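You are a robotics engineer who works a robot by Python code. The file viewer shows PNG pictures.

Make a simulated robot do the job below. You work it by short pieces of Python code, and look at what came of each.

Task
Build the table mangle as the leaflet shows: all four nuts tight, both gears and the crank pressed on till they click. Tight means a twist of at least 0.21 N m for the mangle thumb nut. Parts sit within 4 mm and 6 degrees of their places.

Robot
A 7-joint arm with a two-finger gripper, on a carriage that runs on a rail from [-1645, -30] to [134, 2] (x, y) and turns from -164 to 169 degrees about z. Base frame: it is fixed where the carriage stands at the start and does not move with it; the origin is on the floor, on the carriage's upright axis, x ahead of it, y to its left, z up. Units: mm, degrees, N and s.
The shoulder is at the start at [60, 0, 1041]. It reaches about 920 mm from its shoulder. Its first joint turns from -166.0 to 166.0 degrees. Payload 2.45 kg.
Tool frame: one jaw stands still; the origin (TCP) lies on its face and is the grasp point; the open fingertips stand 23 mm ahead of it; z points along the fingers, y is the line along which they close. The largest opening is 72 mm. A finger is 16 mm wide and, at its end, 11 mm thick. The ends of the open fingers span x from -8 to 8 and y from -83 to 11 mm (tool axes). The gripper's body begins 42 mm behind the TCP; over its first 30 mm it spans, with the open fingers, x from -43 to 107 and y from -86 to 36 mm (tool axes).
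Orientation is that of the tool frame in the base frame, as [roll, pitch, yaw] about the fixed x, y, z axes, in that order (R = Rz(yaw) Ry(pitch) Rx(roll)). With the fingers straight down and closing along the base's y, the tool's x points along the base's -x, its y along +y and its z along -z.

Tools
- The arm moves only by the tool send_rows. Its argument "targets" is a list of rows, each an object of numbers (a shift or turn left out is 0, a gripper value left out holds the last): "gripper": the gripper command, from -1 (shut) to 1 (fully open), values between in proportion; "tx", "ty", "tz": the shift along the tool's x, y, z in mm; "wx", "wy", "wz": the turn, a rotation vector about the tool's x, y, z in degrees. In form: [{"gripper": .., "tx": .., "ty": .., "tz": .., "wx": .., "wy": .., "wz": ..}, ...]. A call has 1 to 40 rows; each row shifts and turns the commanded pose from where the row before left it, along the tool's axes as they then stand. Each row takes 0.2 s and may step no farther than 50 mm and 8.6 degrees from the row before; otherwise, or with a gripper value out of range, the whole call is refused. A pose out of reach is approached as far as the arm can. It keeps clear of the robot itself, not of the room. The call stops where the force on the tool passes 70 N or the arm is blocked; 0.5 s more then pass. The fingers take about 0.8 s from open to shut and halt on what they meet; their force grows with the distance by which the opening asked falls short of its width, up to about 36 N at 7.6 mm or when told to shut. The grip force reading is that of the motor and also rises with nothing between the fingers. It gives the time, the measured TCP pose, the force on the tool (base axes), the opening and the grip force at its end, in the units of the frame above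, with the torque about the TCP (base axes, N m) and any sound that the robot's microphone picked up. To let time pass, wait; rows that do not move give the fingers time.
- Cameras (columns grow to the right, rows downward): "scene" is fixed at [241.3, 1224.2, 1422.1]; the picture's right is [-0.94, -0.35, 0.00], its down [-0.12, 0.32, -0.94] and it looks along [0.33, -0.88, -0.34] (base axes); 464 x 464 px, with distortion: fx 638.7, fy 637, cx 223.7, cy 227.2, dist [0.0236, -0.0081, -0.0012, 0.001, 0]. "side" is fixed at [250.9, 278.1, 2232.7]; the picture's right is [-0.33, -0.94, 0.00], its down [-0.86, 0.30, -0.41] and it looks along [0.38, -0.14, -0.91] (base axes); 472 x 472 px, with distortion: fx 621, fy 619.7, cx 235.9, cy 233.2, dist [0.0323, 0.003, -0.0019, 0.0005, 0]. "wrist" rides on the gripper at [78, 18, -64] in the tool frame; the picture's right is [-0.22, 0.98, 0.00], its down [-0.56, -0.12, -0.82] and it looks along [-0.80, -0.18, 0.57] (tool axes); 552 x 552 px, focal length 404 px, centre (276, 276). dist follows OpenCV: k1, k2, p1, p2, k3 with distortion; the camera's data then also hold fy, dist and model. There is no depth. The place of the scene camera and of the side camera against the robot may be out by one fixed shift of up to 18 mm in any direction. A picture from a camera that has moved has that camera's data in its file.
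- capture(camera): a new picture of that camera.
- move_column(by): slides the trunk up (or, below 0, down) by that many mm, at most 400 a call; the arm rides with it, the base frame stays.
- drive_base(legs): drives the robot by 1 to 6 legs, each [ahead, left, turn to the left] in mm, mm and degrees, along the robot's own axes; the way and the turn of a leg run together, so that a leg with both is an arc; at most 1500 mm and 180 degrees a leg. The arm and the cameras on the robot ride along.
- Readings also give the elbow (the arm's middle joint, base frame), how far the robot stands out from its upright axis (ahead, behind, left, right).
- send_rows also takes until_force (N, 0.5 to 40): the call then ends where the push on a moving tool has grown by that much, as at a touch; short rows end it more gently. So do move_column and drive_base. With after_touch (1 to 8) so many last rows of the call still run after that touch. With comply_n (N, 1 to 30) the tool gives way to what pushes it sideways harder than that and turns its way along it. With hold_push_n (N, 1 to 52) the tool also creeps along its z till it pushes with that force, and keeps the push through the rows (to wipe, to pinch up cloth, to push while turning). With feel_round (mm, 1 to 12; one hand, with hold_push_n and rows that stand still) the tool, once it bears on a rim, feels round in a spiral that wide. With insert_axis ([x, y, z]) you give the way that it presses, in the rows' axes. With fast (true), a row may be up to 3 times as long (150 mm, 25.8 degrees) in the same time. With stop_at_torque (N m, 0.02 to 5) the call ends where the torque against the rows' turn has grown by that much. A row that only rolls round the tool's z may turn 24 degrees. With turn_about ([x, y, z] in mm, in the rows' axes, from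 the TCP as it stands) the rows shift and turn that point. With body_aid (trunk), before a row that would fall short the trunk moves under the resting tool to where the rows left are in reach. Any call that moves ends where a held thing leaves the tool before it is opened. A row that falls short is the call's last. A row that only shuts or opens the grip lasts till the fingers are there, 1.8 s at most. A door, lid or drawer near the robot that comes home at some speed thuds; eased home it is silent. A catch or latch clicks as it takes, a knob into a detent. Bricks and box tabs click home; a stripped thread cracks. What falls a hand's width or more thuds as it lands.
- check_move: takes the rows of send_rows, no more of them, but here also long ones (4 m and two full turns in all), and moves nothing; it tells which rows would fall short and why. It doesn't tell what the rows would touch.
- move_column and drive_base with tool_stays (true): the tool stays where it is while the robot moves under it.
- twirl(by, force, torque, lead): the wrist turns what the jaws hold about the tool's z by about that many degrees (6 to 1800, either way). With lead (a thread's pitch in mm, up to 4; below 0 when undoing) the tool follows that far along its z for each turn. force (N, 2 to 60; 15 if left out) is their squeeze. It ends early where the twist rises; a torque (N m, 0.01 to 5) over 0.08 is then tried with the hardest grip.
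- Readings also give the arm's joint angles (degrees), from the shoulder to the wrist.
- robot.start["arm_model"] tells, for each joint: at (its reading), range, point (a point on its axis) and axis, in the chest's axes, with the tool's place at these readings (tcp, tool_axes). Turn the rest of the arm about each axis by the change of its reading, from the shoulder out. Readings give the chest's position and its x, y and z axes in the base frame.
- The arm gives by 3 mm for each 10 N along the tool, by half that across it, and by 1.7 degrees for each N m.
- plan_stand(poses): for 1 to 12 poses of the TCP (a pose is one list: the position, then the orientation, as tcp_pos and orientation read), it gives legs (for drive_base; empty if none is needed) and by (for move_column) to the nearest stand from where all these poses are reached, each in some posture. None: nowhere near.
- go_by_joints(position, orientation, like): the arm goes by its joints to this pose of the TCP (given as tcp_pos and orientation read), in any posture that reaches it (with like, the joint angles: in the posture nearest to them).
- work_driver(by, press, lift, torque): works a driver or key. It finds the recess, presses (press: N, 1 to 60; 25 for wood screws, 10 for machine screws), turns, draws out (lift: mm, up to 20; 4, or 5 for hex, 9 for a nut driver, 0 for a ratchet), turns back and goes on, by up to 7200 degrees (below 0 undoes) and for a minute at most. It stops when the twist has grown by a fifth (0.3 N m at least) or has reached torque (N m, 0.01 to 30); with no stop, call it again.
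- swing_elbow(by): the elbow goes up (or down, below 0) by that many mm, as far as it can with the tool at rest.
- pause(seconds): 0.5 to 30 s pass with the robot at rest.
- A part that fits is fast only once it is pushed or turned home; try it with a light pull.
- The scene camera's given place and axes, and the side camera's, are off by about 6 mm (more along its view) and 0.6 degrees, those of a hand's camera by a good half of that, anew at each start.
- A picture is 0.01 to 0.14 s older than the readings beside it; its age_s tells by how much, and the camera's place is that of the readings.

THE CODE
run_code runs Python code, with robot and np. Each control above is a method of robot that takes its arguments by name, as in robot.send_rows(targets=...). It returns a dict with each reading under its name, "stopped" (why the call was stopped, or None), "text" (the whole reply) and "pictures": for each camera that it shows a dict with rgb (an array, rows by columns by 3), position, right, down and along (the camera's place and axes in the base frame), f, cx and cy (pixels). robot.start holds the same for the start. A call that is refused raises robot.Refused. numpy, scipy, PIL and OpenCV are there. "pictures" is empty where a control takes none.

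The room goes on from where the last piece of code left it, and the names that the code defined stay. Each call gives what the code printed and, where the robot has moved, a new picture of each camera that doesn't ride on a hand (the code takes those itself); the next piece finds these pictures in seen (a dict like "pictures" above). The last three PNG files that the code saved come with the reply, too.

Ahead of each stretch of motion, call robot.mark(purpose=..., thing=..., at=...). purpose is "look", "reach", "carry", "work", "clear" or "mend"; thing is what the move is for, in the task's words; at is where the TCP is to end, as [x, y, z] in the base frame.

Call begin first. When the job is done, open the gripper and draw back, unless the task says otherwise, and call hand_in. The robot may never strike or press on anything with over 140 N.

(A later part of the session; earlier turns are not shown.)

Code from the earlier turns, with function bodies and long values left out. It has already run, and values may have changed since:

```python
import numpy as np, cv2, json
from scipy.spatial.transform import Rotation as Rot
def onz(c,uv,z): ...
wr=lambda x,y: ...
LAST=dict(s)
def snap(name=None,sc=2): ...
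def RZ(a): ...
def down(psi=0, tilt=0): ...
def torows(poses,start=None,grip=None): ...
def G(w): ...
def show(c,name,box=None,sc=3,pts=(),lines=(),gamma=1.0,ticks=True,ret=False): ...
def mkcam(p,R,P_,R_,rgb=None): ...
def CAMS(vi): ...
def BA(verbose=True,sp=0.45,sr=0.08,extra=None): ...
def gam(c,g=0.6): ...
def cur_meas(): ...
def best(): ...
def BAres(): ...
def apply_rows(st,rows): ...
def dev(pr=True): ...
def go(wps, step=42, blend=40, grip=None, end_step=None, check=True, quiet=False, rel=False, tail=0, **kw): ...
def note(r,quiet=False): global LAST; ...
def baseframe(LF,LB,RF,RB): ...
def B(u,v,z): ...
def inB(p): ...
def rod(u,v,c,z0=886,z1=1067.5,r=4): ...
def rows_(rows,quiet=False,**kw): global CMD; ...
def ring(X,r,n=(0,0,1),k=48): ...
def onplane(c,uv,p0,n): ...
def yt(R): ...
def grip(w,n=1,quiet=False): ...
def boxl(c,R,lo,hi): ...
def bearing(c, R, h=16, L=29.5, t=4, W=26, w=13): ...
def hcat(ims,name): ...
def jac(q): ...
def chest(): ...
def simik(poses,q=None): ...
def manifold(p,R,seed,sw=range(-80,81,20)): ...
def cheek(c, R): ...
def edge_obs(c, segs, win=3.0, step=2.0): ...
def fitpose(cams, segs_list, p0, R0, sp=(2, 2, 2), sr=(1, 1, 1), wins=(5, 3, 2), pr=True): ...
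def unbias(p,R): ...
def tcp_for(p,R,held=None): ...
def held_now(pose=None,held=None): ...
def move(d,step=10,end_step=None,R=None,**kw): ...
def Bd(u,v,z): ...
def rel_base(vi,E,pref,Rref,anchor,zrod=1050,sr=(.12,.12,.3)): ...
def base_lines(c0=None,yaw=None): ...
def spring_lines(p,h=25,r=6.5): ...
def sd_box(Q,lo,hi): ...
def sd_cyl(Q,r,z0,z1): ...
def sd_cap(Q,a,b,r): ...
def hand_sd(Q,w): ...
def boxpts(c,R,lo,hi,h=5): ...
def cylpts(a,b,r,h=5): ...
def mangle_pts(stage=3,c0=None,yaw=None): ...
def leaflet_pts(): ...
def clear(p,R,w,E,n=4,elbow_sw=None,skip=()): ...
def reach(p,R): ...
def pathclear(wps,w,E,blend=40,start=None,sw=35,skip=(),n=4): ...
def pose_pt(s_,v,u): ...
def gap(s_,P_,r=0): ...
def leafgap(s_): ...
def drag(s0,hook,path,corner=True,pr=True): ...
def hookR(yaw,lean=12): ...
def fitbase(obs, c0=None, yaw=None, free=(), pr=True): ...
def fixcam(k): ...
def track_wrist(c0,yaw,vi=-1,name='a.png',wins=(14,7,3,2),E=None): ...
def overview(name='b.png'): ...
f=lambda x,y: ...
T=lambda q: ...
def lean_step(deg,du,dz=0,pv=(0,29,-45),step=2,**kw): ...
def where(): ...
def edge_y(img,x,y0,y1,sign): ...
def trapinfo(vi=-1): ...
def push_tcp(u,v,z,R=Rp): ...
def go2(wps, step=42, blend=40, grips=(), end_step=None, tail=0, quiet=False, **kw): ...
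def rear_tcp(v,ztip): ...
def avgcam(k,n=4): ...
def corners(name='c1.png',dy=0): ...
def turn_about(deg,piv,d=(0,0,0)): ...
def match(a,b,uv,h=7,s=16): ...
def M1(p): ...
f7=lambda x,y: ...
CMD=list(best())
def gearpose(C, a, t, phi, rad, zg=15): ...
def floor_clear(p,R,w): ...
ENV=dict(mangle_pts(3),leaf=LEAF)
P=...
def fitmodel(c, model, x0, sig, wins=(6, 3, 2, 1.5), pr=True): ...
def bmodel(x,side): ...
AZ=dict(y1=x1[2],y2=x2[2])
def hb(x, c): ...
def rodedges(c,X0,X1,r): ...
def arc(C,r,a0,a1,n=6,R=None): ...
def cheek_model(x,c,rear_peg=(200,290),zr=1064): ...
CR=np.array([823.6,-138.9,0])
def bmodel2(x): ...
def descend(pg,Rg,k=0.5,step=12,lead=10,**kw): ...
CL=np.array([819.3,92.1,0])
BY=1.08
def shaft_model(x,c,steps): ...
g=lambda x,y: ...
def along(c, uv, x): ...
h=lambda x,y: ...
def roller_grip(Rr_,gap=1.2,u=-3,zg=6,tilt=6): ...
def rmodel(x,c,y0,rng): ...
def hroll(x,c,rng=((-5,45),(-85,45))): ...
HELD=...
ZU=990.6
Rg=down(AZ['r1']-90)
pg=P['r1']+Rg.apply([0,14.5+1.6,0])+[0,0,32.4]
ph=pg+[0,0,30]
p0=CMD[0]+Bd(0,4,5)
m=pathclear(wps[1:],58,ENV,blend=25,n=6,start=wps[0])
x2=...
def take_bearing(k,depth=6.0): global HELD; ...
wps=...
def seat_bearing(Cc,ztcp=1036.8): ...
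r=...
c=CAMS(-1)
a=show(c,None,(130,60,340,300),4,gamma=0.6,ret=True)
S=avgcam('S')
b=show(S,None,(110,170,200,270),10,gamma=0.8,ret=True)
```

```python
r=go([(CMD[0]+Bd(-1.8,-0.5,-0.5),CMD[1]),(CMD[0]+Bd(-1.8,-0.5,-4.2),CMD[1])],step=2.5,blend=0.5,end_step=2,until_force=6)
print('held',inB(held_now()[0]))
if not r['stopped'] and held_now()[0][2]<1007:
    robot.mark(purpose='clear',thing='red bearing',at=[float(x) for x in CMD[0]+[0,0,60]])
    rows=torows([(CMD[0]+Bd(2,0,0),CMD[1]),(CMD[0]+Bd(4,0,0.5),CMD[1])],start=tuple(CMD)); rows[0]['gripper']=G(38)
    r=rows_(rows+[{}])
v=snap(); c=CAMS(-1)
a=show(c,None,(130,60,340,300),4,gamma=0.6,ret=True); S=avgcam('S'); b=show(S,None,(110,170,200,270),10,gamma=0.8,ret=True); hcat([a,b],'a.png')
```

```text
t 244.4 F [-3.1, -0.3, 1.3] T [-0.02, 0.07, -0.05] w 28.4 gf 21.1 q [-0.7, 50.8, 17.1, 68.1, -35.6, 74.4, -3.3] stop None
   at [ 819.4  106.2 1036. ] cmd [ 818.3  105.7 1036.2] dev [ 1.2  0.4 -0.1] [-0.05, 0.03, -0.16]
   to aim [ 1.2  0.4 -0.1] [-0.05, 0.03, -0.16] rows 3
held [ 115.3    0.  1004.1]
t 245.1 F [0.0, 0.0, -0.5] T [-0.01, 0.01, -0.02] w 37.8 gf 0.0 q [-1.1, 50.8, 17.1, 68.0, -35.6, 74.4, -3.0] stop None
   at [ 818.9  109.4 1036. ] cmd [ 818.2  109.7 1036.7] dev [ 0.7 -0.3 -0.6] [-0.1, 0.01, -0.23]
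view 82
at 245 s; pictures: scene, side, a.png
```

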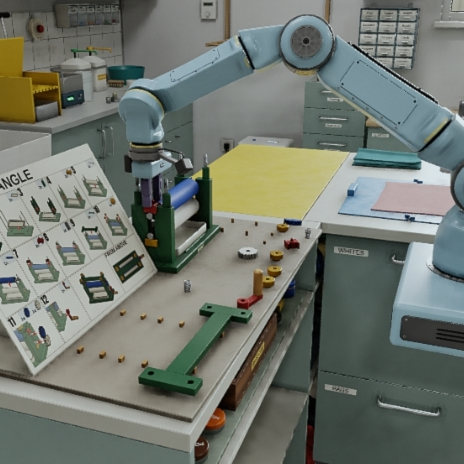

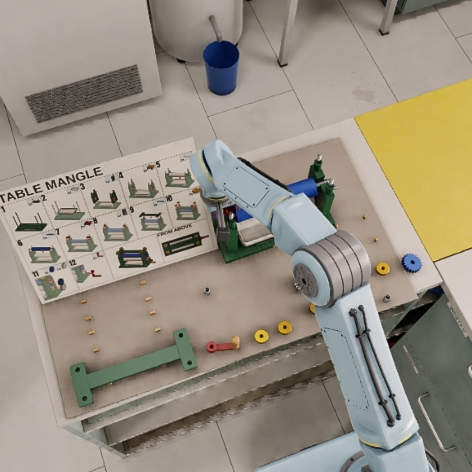

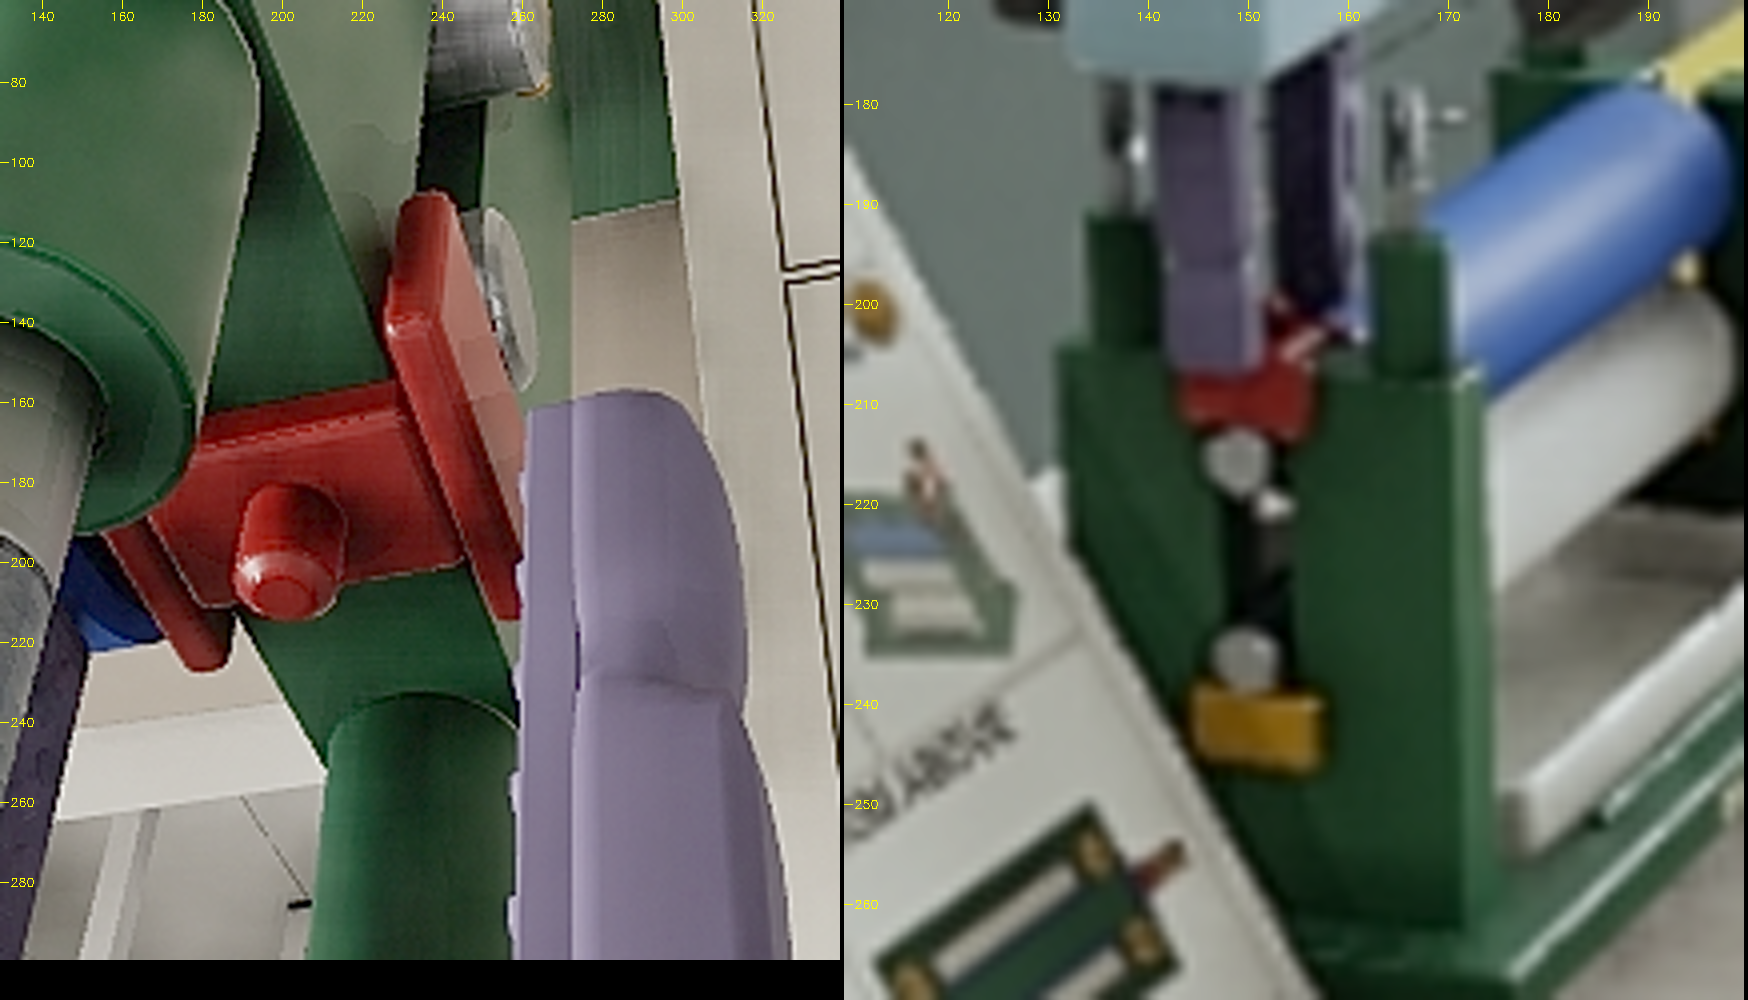

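```python
def placed_bearing(x,c):
    o=B(x[0],x[1],x[2]); R=RZ(BY)*Rot.from_rotvec(np.radians([x[3],x[4],x[5]]))*RZ(90); T=lambda a,b,z:o+R.apply([a,b,z]); L,W,h,w=28.7,27.2,14.7,14.0
    return [[T(L/2,-2,.3),T(L/2,W/2-2,.3)],[T(-7,-w/2+.3,h),T(-5,-w/2+.3,h)],[T(5,-w/2+.3,h),T(9,-w/2+.3,h)],[T(L/2-1,W/2,.3),T(L/2-2.5,W/2,.3)],[T(-L/2+1,-W/2+.3,h),T(-L/2+2.5,-W/2+.3,h)],[T(-L/2,-W/2+2,h-.3),T(-L/2,0,h-.3)],[T(L/2-3.2,W/2-.3,2),T(L/2-3.2,W/2-.3,h-2)],[T(L/2-3.2,-W/2+2,h-.3),T(L/2-3.2,-8,h-.3)]]+rodedges(c,T(0,0,h+1),T(0,0,h+5),3.3)
xr=fitmodel(c,lambda x:placed_bearing(x,c),[115,0,997.6,0,0,0],[1.5,1.5,1,4,4,3],wins=(5,3,2))
show(c,'b2.png',(130,90,300,250),5,gamma=0.6,lines=placed_bearing(xr,c))
AZ['r2']=33.3
Rg=down(AZ['r2']-90); pg=P['r2']+Rg.apply([0,14.5+1.6,0])+[0,0,32.4]; ph=pg+[0,0,30]
wps=[(CMD[0]+[0,0,62],CMD[1]),(CMD[0]+[-60,-30,72],CMD[1]),(np.array([650,-40,1060.]),down(-30)),(ph+[4,6,55],down(-54)),(ph,Rg)]
m=pathclear(wps,38,ENV,blend=20,n=6)
if m>=-1:
    robot.mark(purpose='reach',thing='red bearing',at=[float(x) for x in pg])
    r=go(wps,step=42,blend=20,end_step=5)
    v=snap(); c=CAMS(-1)
    x2=fitmodel(c,bmodel2,[*P['r2'][:2],AZ['r2']],[2,2,3],wins=(8,4,3,2))
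    show(c,'a.png',None,2,lines=bmodel2(x2),gamma=0.7)
```

```text
edges [-0.3, -1.1, 0.0, -1.2, -0.0, 0.8, -0.4, 0.3, 0.0, 0.8]
  x [115.32, -1.19, 998.51, 1.75, -3.72, 0.87] sd [0.24, 0.76, 0.61, 0.9, 1.93, 0.62]
   clear [(1, ('mov', 'rollB'), np.float64(0.0)), (9, ('fix', 'cheekL'), np.float64(0.0)), (11, ('body', 'rodL'), np.float64(0.0)), (11, ('mov', 'cheekL'), np.float64(0.0)), (12, ('fix', 'rodL'), np.float64(0.17)), (13, ('black', 'rodL'), np.float64(0.0))] reach 659
t 248.6 F [0.6, -1.3, 1.0] T [0.0, 0.03, 0.0] w 37.8 gf 0.1 q [17.9, 36.5, 1.7, 125.1, -7.1, 21.4, 36.5] stop None
   at [ 583.  -113.4  929.2] cmd [ 584.1 -114.7  931.9] dev [-1.1  1.3 -2.7] [0.32, -0.07, -0.12]
   to aim [-1.1  1.3 -2.7] [0.32, -0.07, -0.12] rows 15
view 83
  edges [-0.6, -0.0, -1.3, -0.1, 0.4, -0.1, -1.1, None, -0.5]
  x [572.56, -123.44, 33.25] sd [0.1, 0.11, 0.64]
at 249 s; pictures: scene, side, b2.png, a.png
```

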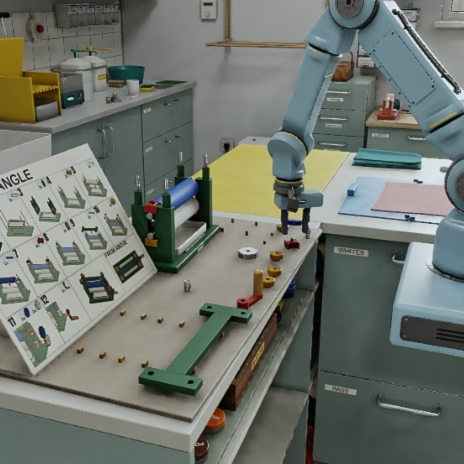

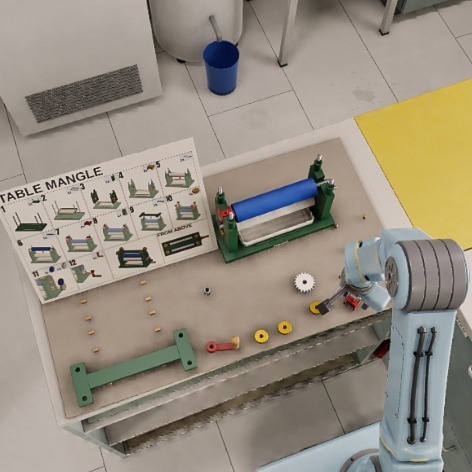

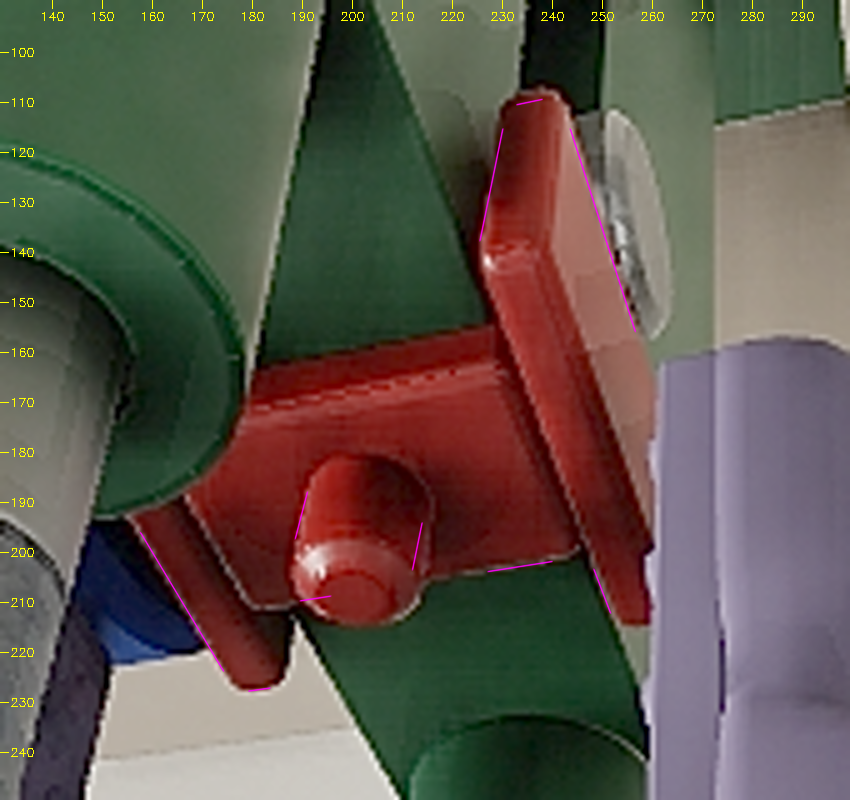

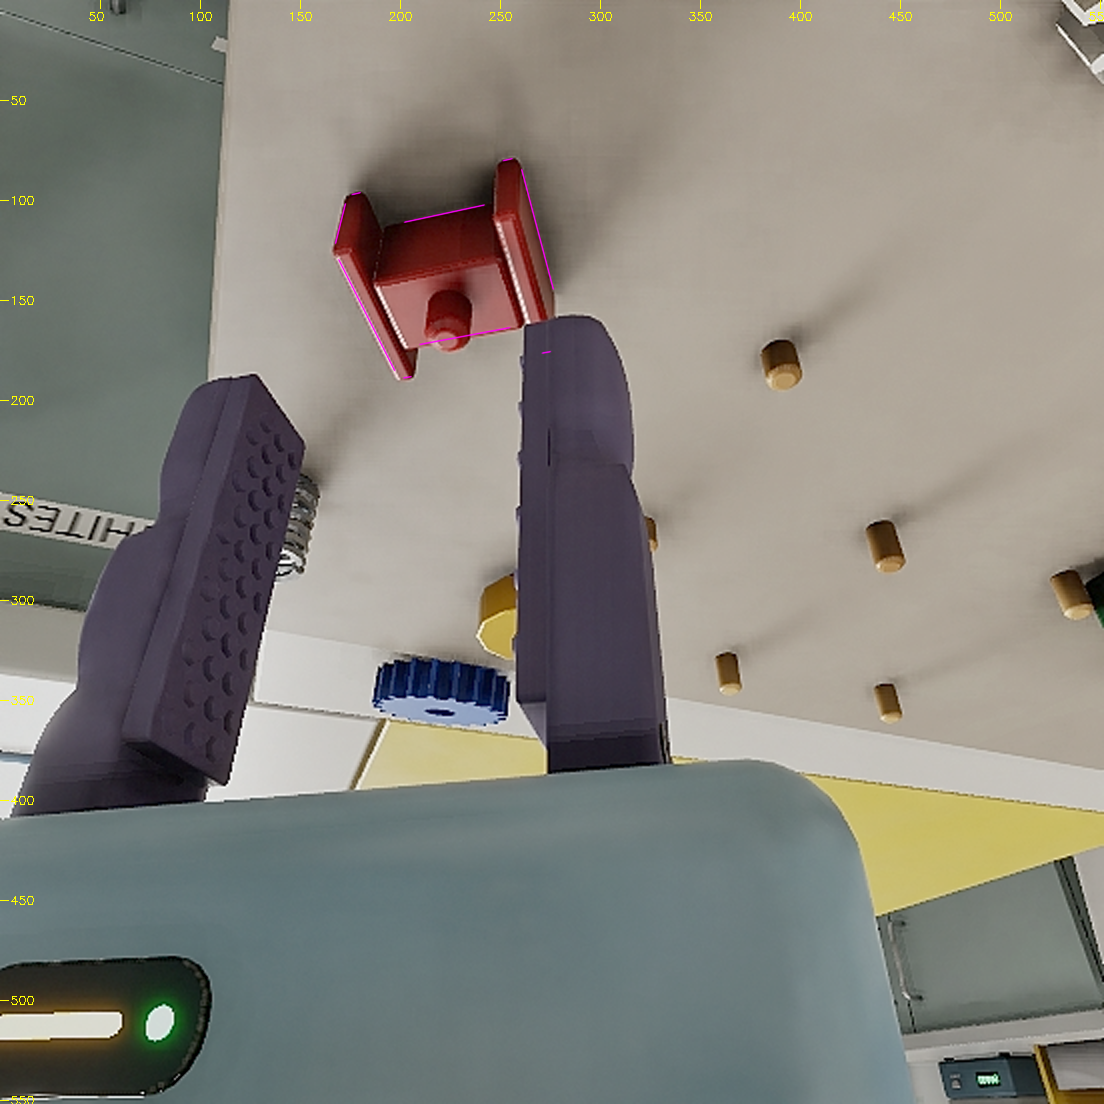

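```python
P['r2']=np.array([*x2[:2],869.5]); AZ['r2']=x2[2]
if take_bearing('r2'):
    pt,Rt=tcp_for(CR+[0,0,1021],RZ(BY+90))
    wps=[(CMD[0]+[0,0,70],CMD[1]),(np.array([700,-122,1108.]),down(-20)),(pt+[-16,0,72],Rt),(pt+[0,0,45],Rt),(pt,Rt)]
    if pathclear(wps,29,ENV,blend=20,n=6)>5:
        robot.mark(purpose='carry',thing='red bearing',at=[float(x) for x in pt-[0,0,17]])
        r=go([(p-np.array([0.7,0,0.5]),R) for p,R in wps],step=40,blend=20,end_step=3)
        v=snap('a.png'); print('held',inB(held_now()[0]))
```

```text
t 250.1 F [0.0, 0.0, 0.3] T [0.02, 0.01, 0.03] w 37.8 gf 0.1 q [18.0, 40.7, 1.4, 124.2, -6.2, 17.5, 37.2] stop None
   at [ 585.1 -117.1  900.4] cmd [ 587.  -115.6  903.5] dev [-1.9 -1.5 -3.1] [0.42, -0.08, -0.03]
   to aim [-1.9 -1.5 -3.1] [0.42, -0.08, -0.03] rows 3
part in tool [  1.4 -14.1  30.9]
at 250 s; pictures: scene, side
```

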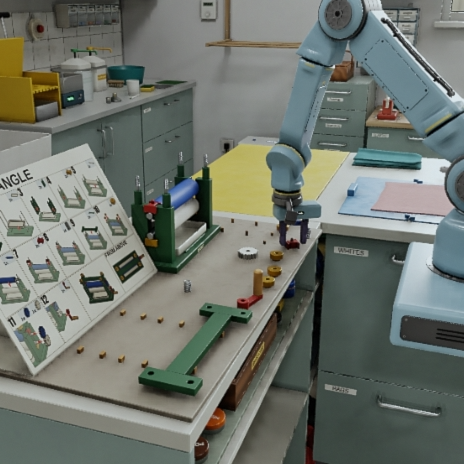

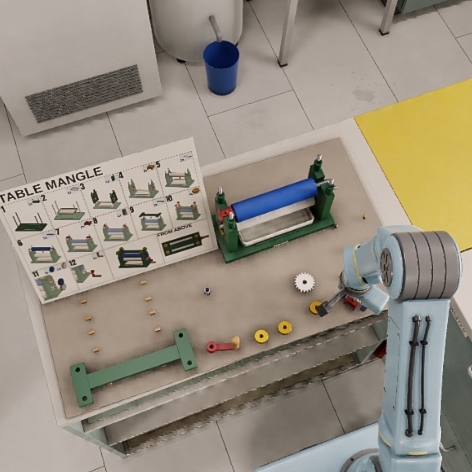

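```python
snap(); c=CAMS(-1); o0=c['tR'].inv().apply(P['r2']-c['tp'])
xh=fitmodel(c,lambda x:hb(x,c),[o0[0],-14.4,o0[2],0,0,0],[1.5,1,.4,2,2,2],wins=(4,3,2))
show(c,'b2.png',(100,80,360,300),3,gamma=0.7,lines=hb(xh,c))
if np.abs(xh[3:]).max()<2.5:
    rows_(torows([(CMD[0]+[0,0,1],CMD[1])],start=tuple(CMD))+[dict(gripper=G(23.5))]); snap(); c=CAMS(-1); o0=c['tR'].inv().apply(P['r2']-c['tp'])
    xh=fitmodel(c,lambda x:hb(x,c),[o0[0],-14.4,o0[2],0,0,0],[1.5,1,.4,1,1,1],wins=(4,3,2))
    HELD=(xh[:3],Rot.from_rotvec(np.radians(xh[3:6]))*Rot.from_matrix([[0,1,0],[1,0,0],[0,0,-1]]))
    pt,Rt=tcp_for(CR+[0,0,1021],RZ(BY+90))
    wps=[(CMD[0]+[0,0,70],CMD[1]),(np.array([700,-122,1108.]),down(-20)),(pt+[-16,0,72],Rt),(pt+[0,0,45],Rt),(pt,Rt)]
    if LAST['width']>27 and pathclear(wps,29,ENV,blend=20,n=6)>5:
        robot.mark(purpose='carry',thing='red bearing',at=[float(x) for x in pt-[0,0,17]])
        r=go([(p-np.array([0.7,0,0.5]),R) for p,R in wps],step=40,blend=20,end_step=3)
        v=snap('a.png'); print('held',inB(held_now()[0]))
```

```text
view 84
  edges [-0.0, 0.9, -0.8, 0.3, -0.4, 0.1, 1.0, 0.3]
  x [2.21, -13.49, 30.87, 0.42, 0.8, 0.7] sd [0.31, 0.25, 0.34, 1.22, 1.33, 0.82]
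t 251.4 F [-0.1, 0.4, -0.8] T [0.04, -0.01, 0.03] w 28.4 gf 21.5 q [17.8, 40.5, 1.4, 124.0, -6.2, 17.9, 37.2] stop None
   at [ 587.2 -115.8  902.5] cmd [ 587.  -115.6  904.5] dev [ 0.2 -0.2 -2. ] [0.37, -0.08, -0.05]
view 85
  edges [0.3, -0.3, -0.9, 0.2, 0.2, -1.1, -1.5, 0.1]
  x [2.12, -14.42, 32.6, 0.07, -0.03, 0.52] sd [0.27, 0.21, 0.31, 0.85, 0.9, 0.69]
   clear [(17, ('fix', 'cheekR'), np.float64(1.0)), (17, ('mov', 'cheekR'), np.float64(1.0)), (18, ('fix', 'rollB'), np.float64(1.0)), (22, ('fix', 'rodR'), np.float64(0.94)), (23, ('mov', 'rodR'), np.float64(0.94)), (27, ('body', 'rodR'), np.float64(1.0))] reach 672
t 254.7 F [0.2, 0.3, -0.5] T [-0.03, -0.05, -0.02] w 28.4 gf 20.8 q [18.5, 51.8, 15.3, 63.0, -35.2, 79.2, -27.7] stop None
   at [ 826.9 -124.7 1050.1] cmd [ 824.6 -124.5 1053.1] dev [ 2.3 -0.2 -3. ] [0.18, 0.11, -0.13]
   to aim [ 2.3 -0.2 -3.1] [0.18, 0.11, -0.13] rows 15
view 86
held [-115.6    1.4 1017.4]
at 255 s; pictures: scene, side, b2.png, a.png
```

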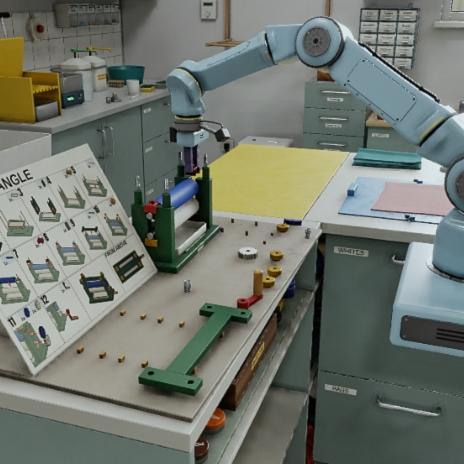

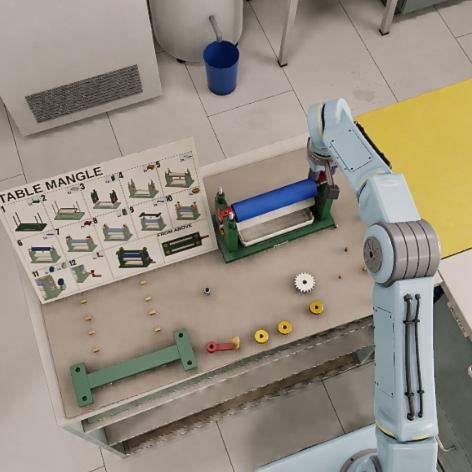

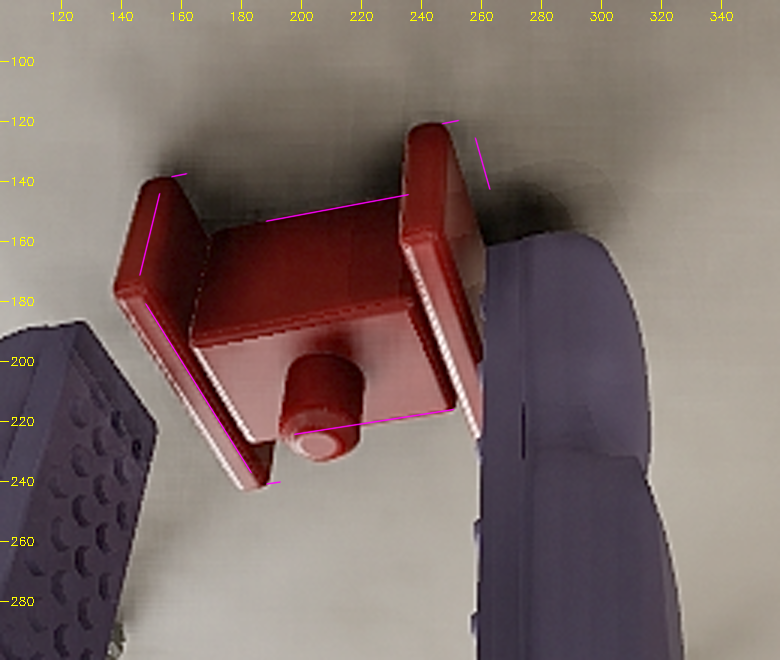

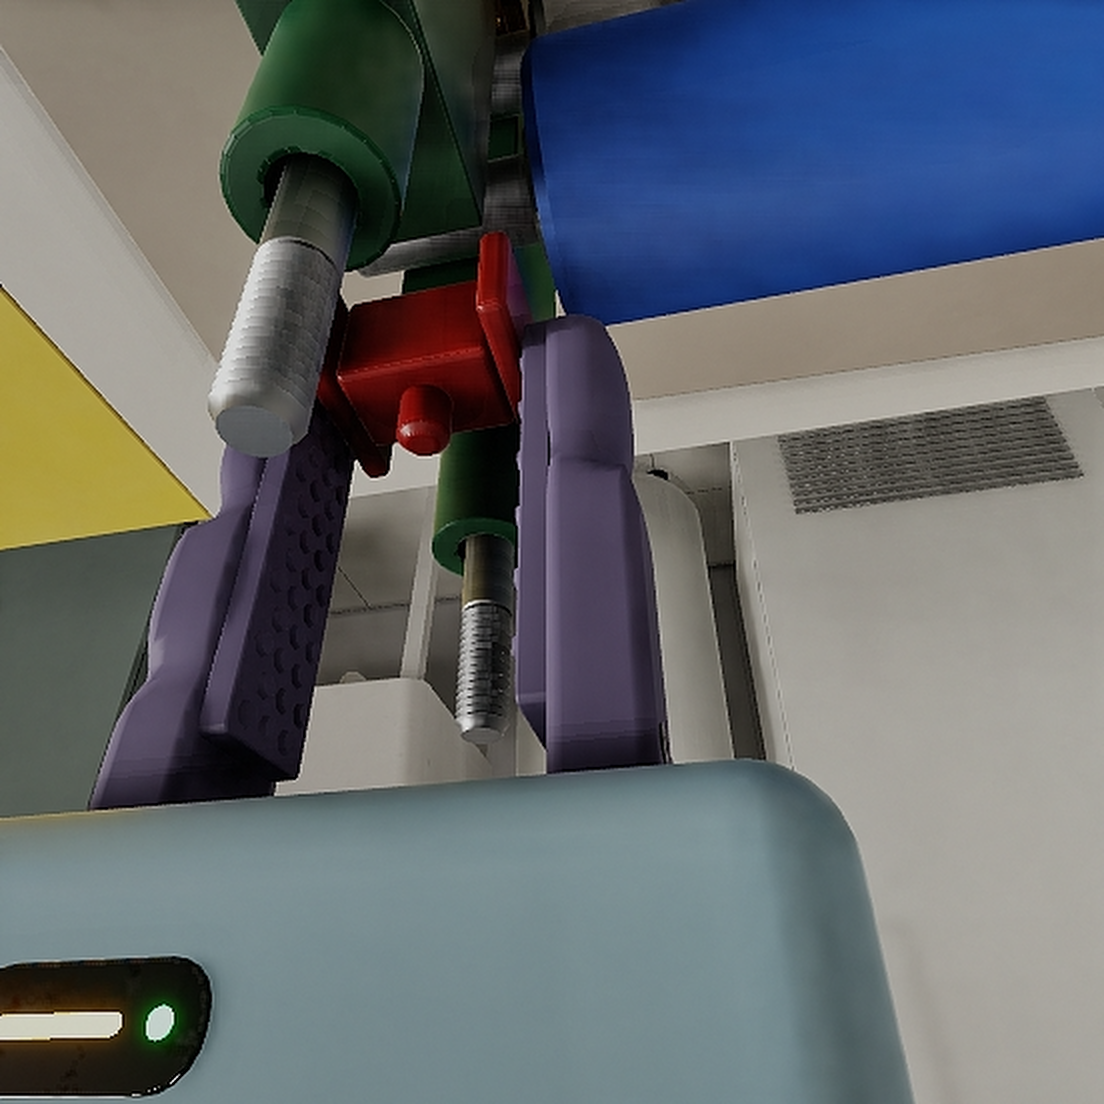

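```python
c=CAMS(-1); m_=lambda x:[s_ for i,s_ in enumerate(cheek_model(x,c)) if i not in(1,4,5,6,9,10,11,12)]
xl=fitmodel(c,m_,[CR[0],CR[1],BY,1010.3,1039,8.93,8,19.55,3.95,925],[1.5,1.5,.2,.5,.5,.05,.1,.1,.05,1],wins=(7,4,3,2))
show(c,'b2.png',(90,0,330,380),2.5,lines=m_(xl),gamma=0.6)
C2=np.array([xl[0],xl[1],0]); d=C2-held_now()[0]; d[2]=1036.3-best()[0][2]-1.0; print('shift',d)
d[0]*=0.7
r=go([(CMD[0]+[d[0],d[1],-3],CMD[1]),(CMD[0]+d,CMD[1])],step=4,blend=1,end_step=2,until_force=6)
print('held',inB(held_now()[0]))
if not r['stopped'] and held_now()[0][2]<1006:
    robot.mark(purpose='clear',thing='red bearing',at=[float(x) for x in CMD[0]+[0,0,60]])
    rows=torows([(CMD[0]+Bd(2,0,0.7),CMD[1]),(CMD[0]+Bd(4,0,1.2),CMD[1])],start=tuple(CMD)); rows[0]['gripper']=G(38)
    r=rows_(rows+[{}])
v=snap(); c=CAMS(-1)
a=show(c,None,(130,60,340,300),4,gamma=0.6,ret=True); S=avgcam('S'); b=show(S,None,(150,140,240,240),10,gamma=0.8,ret=True); hcat([a,b],'a.png')
```

```text
edges [-0.0, 0.1, 0.4, 0.5, -0.2, -0.1, 0.1, 0.2, 0.1, 0.3, -0.3, 0.1, 0.4, 0.9, 1.3, 1.5, -0.5, 0.7, 1.4, 0.0]
  x [822.82, -138.63, 1.14, 1009.9, 1038.54, 8.89, 8.05, 19.51, 3.95, 925.0] sd [0.15, 0.1, 0.12, 0.32, 0.25, 0.04, 0.09, 0.09, 0.05, 1.0]
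shift [ -2.2   0.4 -14.8]
t 255.9 F [1.5, 0.3, -1.2] T [-0.01, -0.01, -0.01] w 28.4 gf 21.0 q [18.7, 52.2, 15.3, 64.7, -34.6, 76.5, -26.5] stop None
   at [ 823.  -124.7 1035.2] cmd [ 823.1 -124.1 1038.4] dev [-0.1 -0.6 -3.1] [0.12, 0.16, -0.21]
   to aim [-0.  -0.6 -3.1] [0.12, 0.16, -0.21] rows 4
held [-115.7   -2.5 1002.6]
t 256.8 F [-0.4, -0.7, -0.3] T [0.01, -0.01, 0.0] w 37.6 gf 0.0 q [18.5, 52.0, 15.3, 64.9, -34.6, 76.6, -26.2] stop None
   at [ 823.6 -121.5 1037.7] cmd [ 823.  -120.1 1039.5] dev [ 0.6 -1.4 -1.9] [0.11, 0.12, -0.17]
view 87
at 257 s; pictures: scene, side, b2.png, a.png
```

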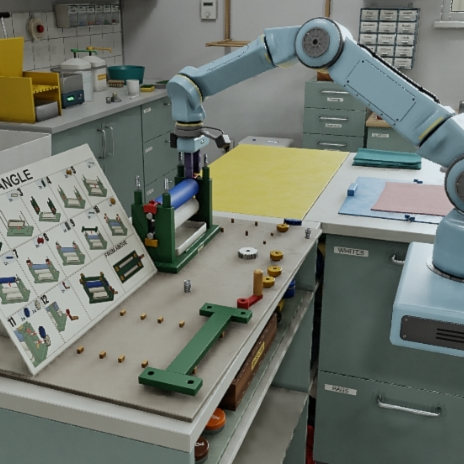

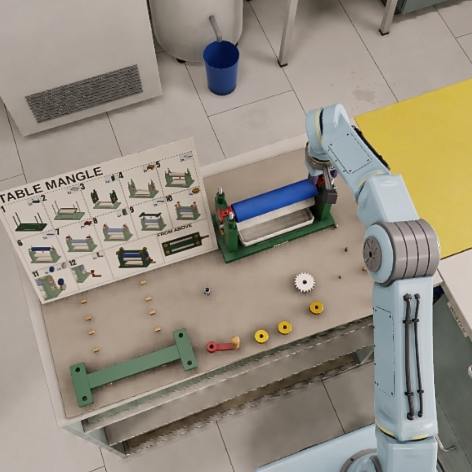

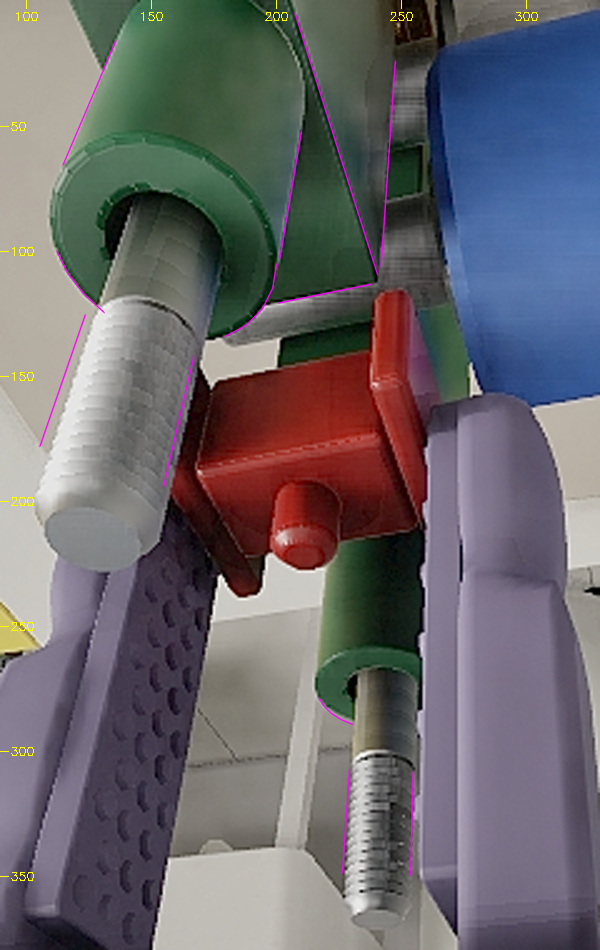

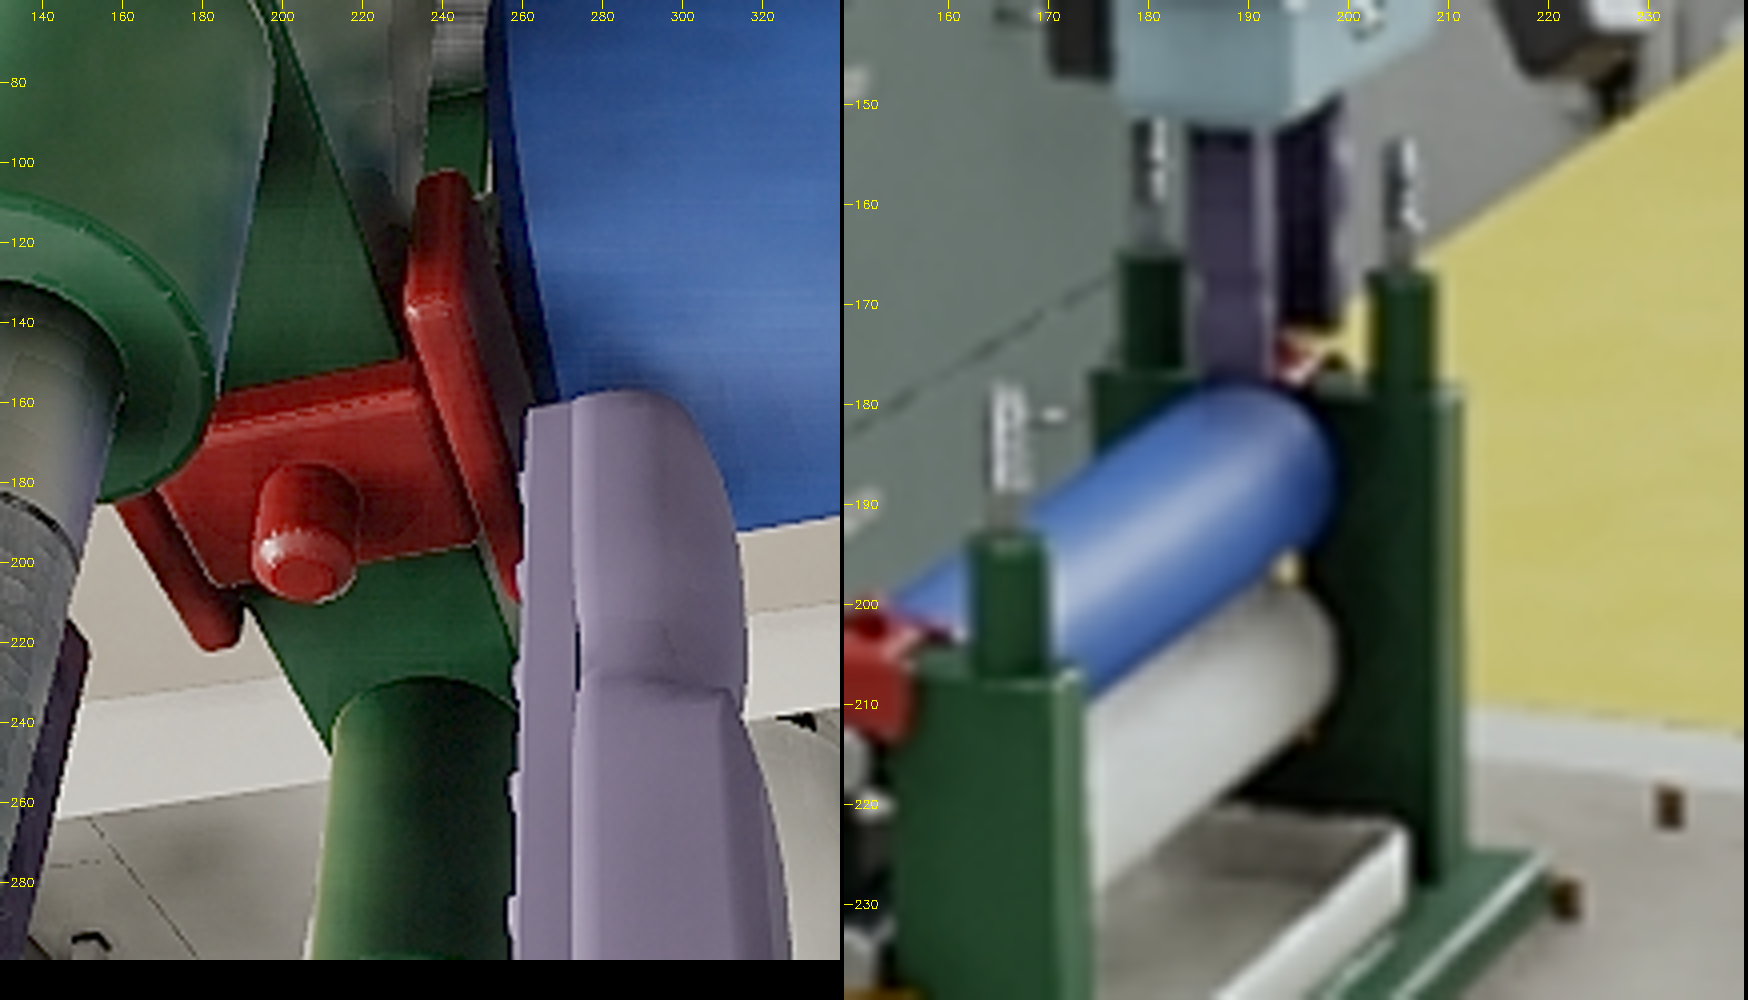

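```python
xr2=fitmodel(c,lambda x:placed_bearing(x,c),[-115,0,997.6,0,0,0],[1.5,1.5,1,4,4,3],wins=(5,3,2))
c3=CAMS(83); print('spring1',onz(c3,wr(289,562),892),'spring2',onz(CAMS(78),wr(1035,488),892))
Rg=down(-10); pg=P['s1']+Rg.apply([0,6.75+1.6,0])+[0,0,22.5+23-11]; ph=pg+[0,0,32]
wps=[(CMD[0]+[0,0,62],CMD[1]),(CMD[0]+[-60,-12,72],CMD[1]),(np.array([630,-180,1055.]),down(-6)),(ph+[6,2,55],Rg),(ph,Rg)]
m=pathclear(wps,38,ENV,blend=20,n=6)
if m>=-1:
    robot.mark(purpose='reach',thing='spring',at=[float(x) for x in pg])
    r=go2(wps,step=42,blend=20,end_step=5,grips=[(0.4,G(24))])
    v=snap(); c=CAMS(-1)
    show(c,'a.png',None,2,lines=spring_lines(P['s1']),gamma=0.7)
```

```text
edges [-1.8, -0.3, 0.1, -1.1, -0.2, -0.0, 0.0, 1.1, -0.2, 1.0]
  x [-115.15, -0.66, 997.52, 0.99, -1.1, 0.23] sd [0.33, 0.69, 0.62, 0.95, 1.93, 0.62]
spring1 [ 555.7 -196.9  892. ] spring2 [703.4 176.2 892. ]
   clear [(4, ('fix', 'rollB'), np.float64(0.0)), (11, ('fix', 'cheekR'), np.float64(0.0)), (12, ('mov', 'cheekR'), np.float64(0.0)), (14, ('body', 'rodR'), np.float64(0.0)), (16, ('black', 'rodR'), np.float64(0.0)), (17, ('fix', 'rodR'), np.float64(0.21))] reach 668
t 259.7 F [-0.4, 0.8, -0.6] T [0.0, -0.01, 0.0] w 23.6 gf 0.0 q [36.1, 36.2, 9.0, 125.0, -21.7, 23.1, -9.8] stop None
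   at [ 546.6 -196.6  934.1] cmd [ 547.6 -197.7  936. ] dev [-1.1  1.  -1.9] [-0.0, 0.15, 0.1]
   to aim [-1.1  1.1 -1.9] [-0.0, 0.15, 0.1] rows 13
view 88
at 260 s; pictures: scene, side, a.png
```

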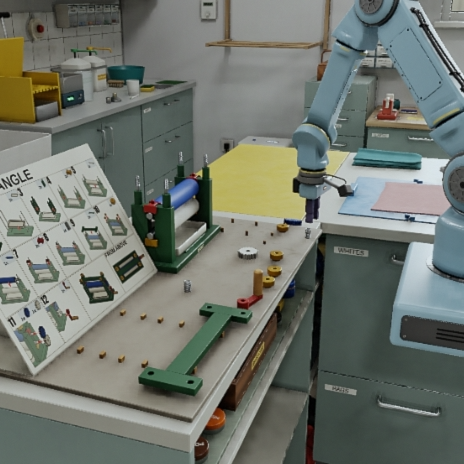

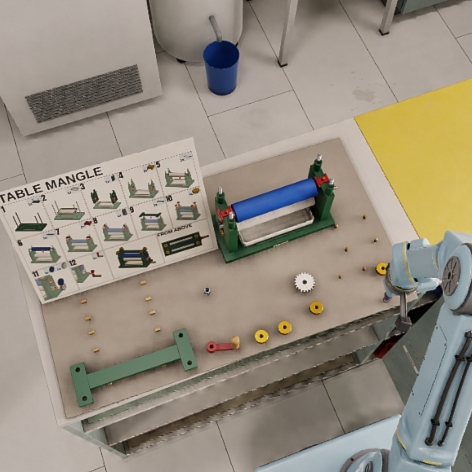

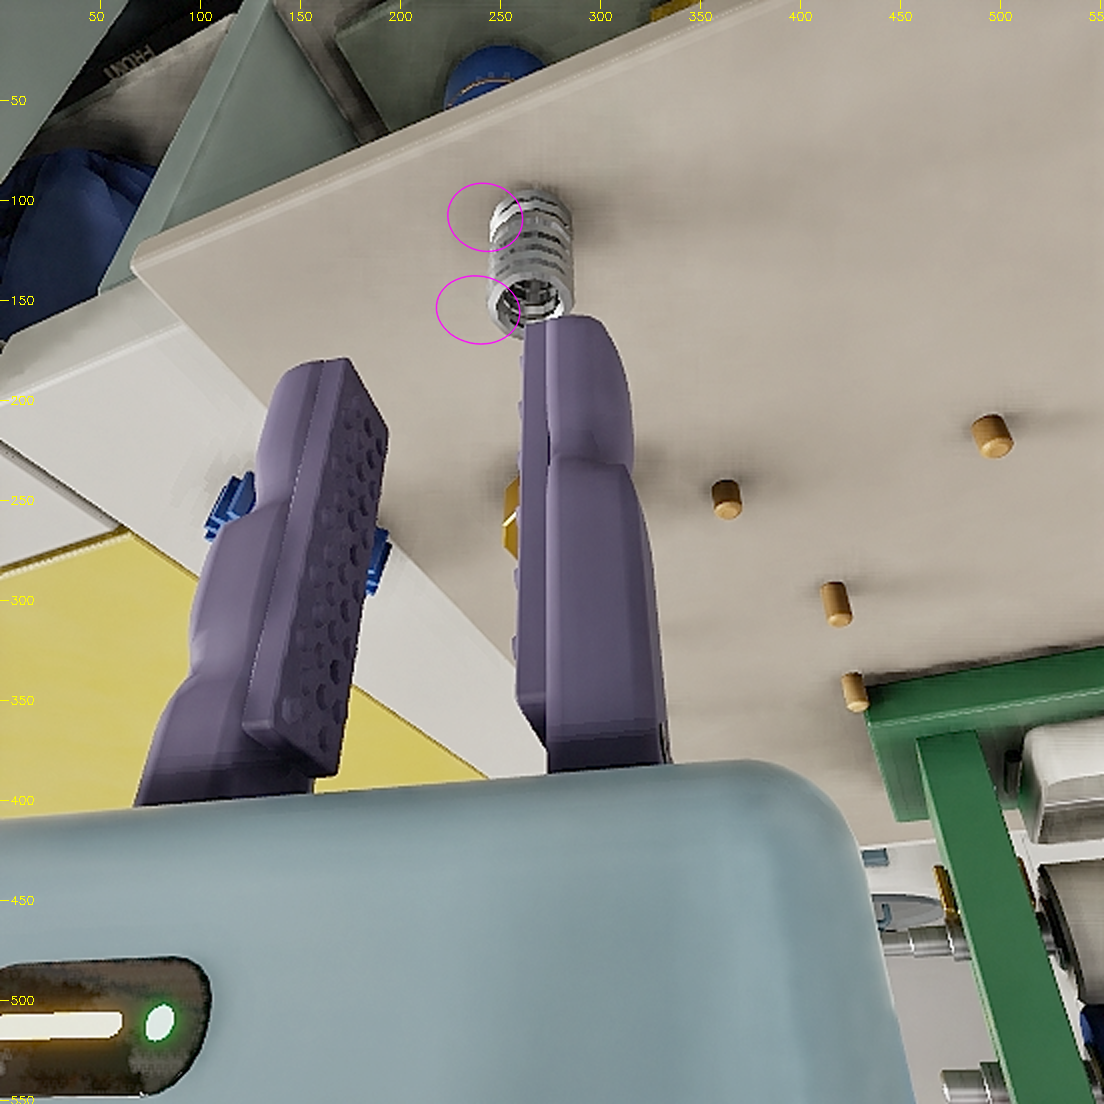

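```python
def spring_model(x,c,o=None,Ro=None):
    cx,cy,h,r_=x; C=np.array([cx,cy,869.5]); d=np.array(c['position'])-C; a=np.degrees(np.arctan2(d[1],d[0]))
    return rodedges(c,C+[0,0,2],C+[0,0,h-1],r_)+arc(C+[0,0,0.5],r_,a-50,a+50,4)+arc(C+[0,0,h-0.3],r_,a+100,a+165,3)
q=onz(c,np.array([265.5,152.5]),892); print(q)
xs=fitmodel(c,lambda x:spring_model(x,c),[q[0],q[1],22.5,6.8],[2,2,1,.4],wins=(4,3,2))
show(c,'a.png',(220,80,310,185),9,lines=spring_model(xs,c)+[ring([xs[0],xs[1],869.5+xs[2]],r_) for r_ in(4.8,xs[3])],gamma=1.3)
```

```text
[ 550.3 -198.5  892. ]
  edges [-0.0, 0.0, -0.1, 0.4, 0.3, -0.2, 1.7, 0.1, 1.3]
  x [552.05, -199.04, 22.04, 6.67] sd [0.22, 0.14, 0.6, 0.11]
at 260 s; pictures: a.png
```

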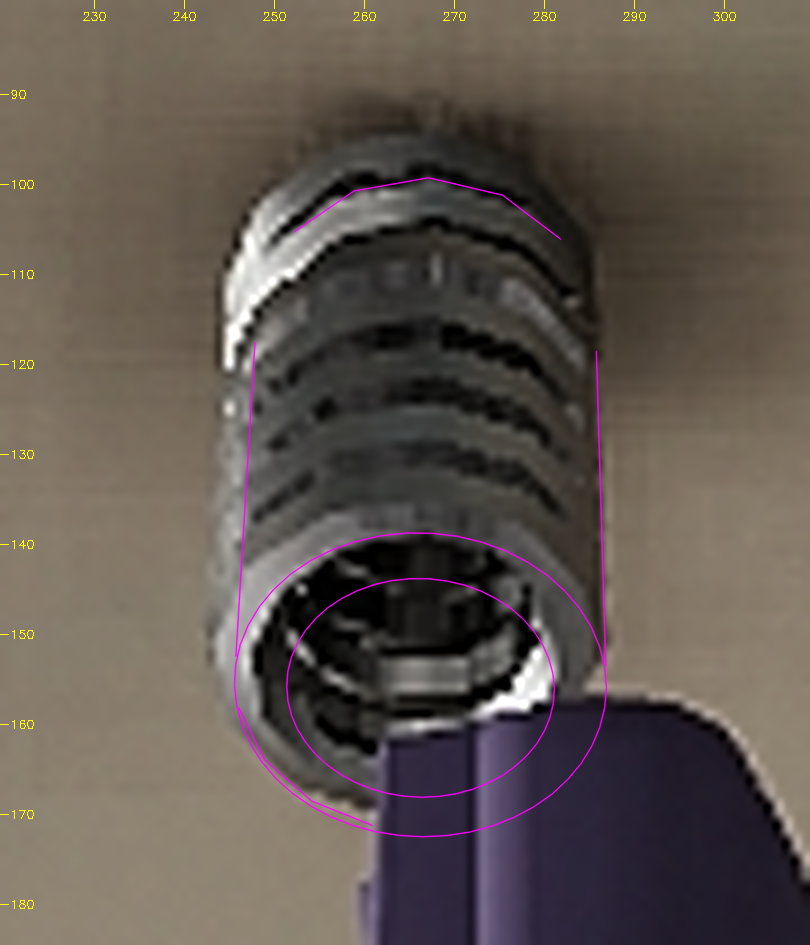

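```python
def spring_from(c,top,foot,r_=7.0):
    f0=onz(c,np.array(foot,float),869.9); d=f0-np.array(c['position']); d[2]=0; d/=np.linalg.norm(d); C=f0+d*r_
    hs=np.linspace(18,28,101); e=[np.linalg.norm((onz(c,np.array(top,float),869.5+h)-C)[:2]) for h in hs]; h=hs[int(np.argmin(e))]
    return C,h,min(e),onz(c,np.array(top,float),869.5+h)
print(spring_from(c,(264.9,152),(266,94)))
C,h,_,Ct=spring_from(c,(264.9,152),(266,94)); P['s1']=np.array([(C[0]+Ct[0])/2,(C[1]+Ct[1])/2,869.5]); HS=h
pg=P['s1']+Rg.apply([0,7+2.0,0])+[0,0,HS+23-12]
e=best()[0]-CMD[0]; t=pg-0.7*e
r=go([(t+[0,0,22],Rg),(t,Rg)],step=10,blend=4,end_step=3); p,R=best(); print('part in tool',R.inv().apply(P['s1']-p))
v=snap(); c=CAMS(-1); show(c,'a.png',(150,100,340,290),5,lines=[ring(P['s1']+[0,0,z],7) for z in(0,HS)],gamma=1.0)
```

```text
(array([ 550.5, -198.8,  869.9]), np.float64(21.8), np.float64(0.00883623718807812), array([ 550.5, -198.8,  891.3]))
t 261.0 F [-0.4, 0.6, 0.4] T [-0.02, 0.01, -0.02] w 23.6 gf 0.0 q [33.2, 40.6, 6.7, 124.6, -21.3, 18.1, -6.5] stop None
   at [ 552.6 -190.9  901.8] cmd [ 552.8 -190.7  903.7] dev [-0.2 -0.2 -1.9] [-0.04, 0.17, 0.06]
   to aim [-0.2 -0.2 -1.9] [-0.04, 0.17, 0.06] rows 4
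part in tool [ 0.6 -8.1 32.3]
view 89
at 261 s; pictures: scene, side, a.png
```

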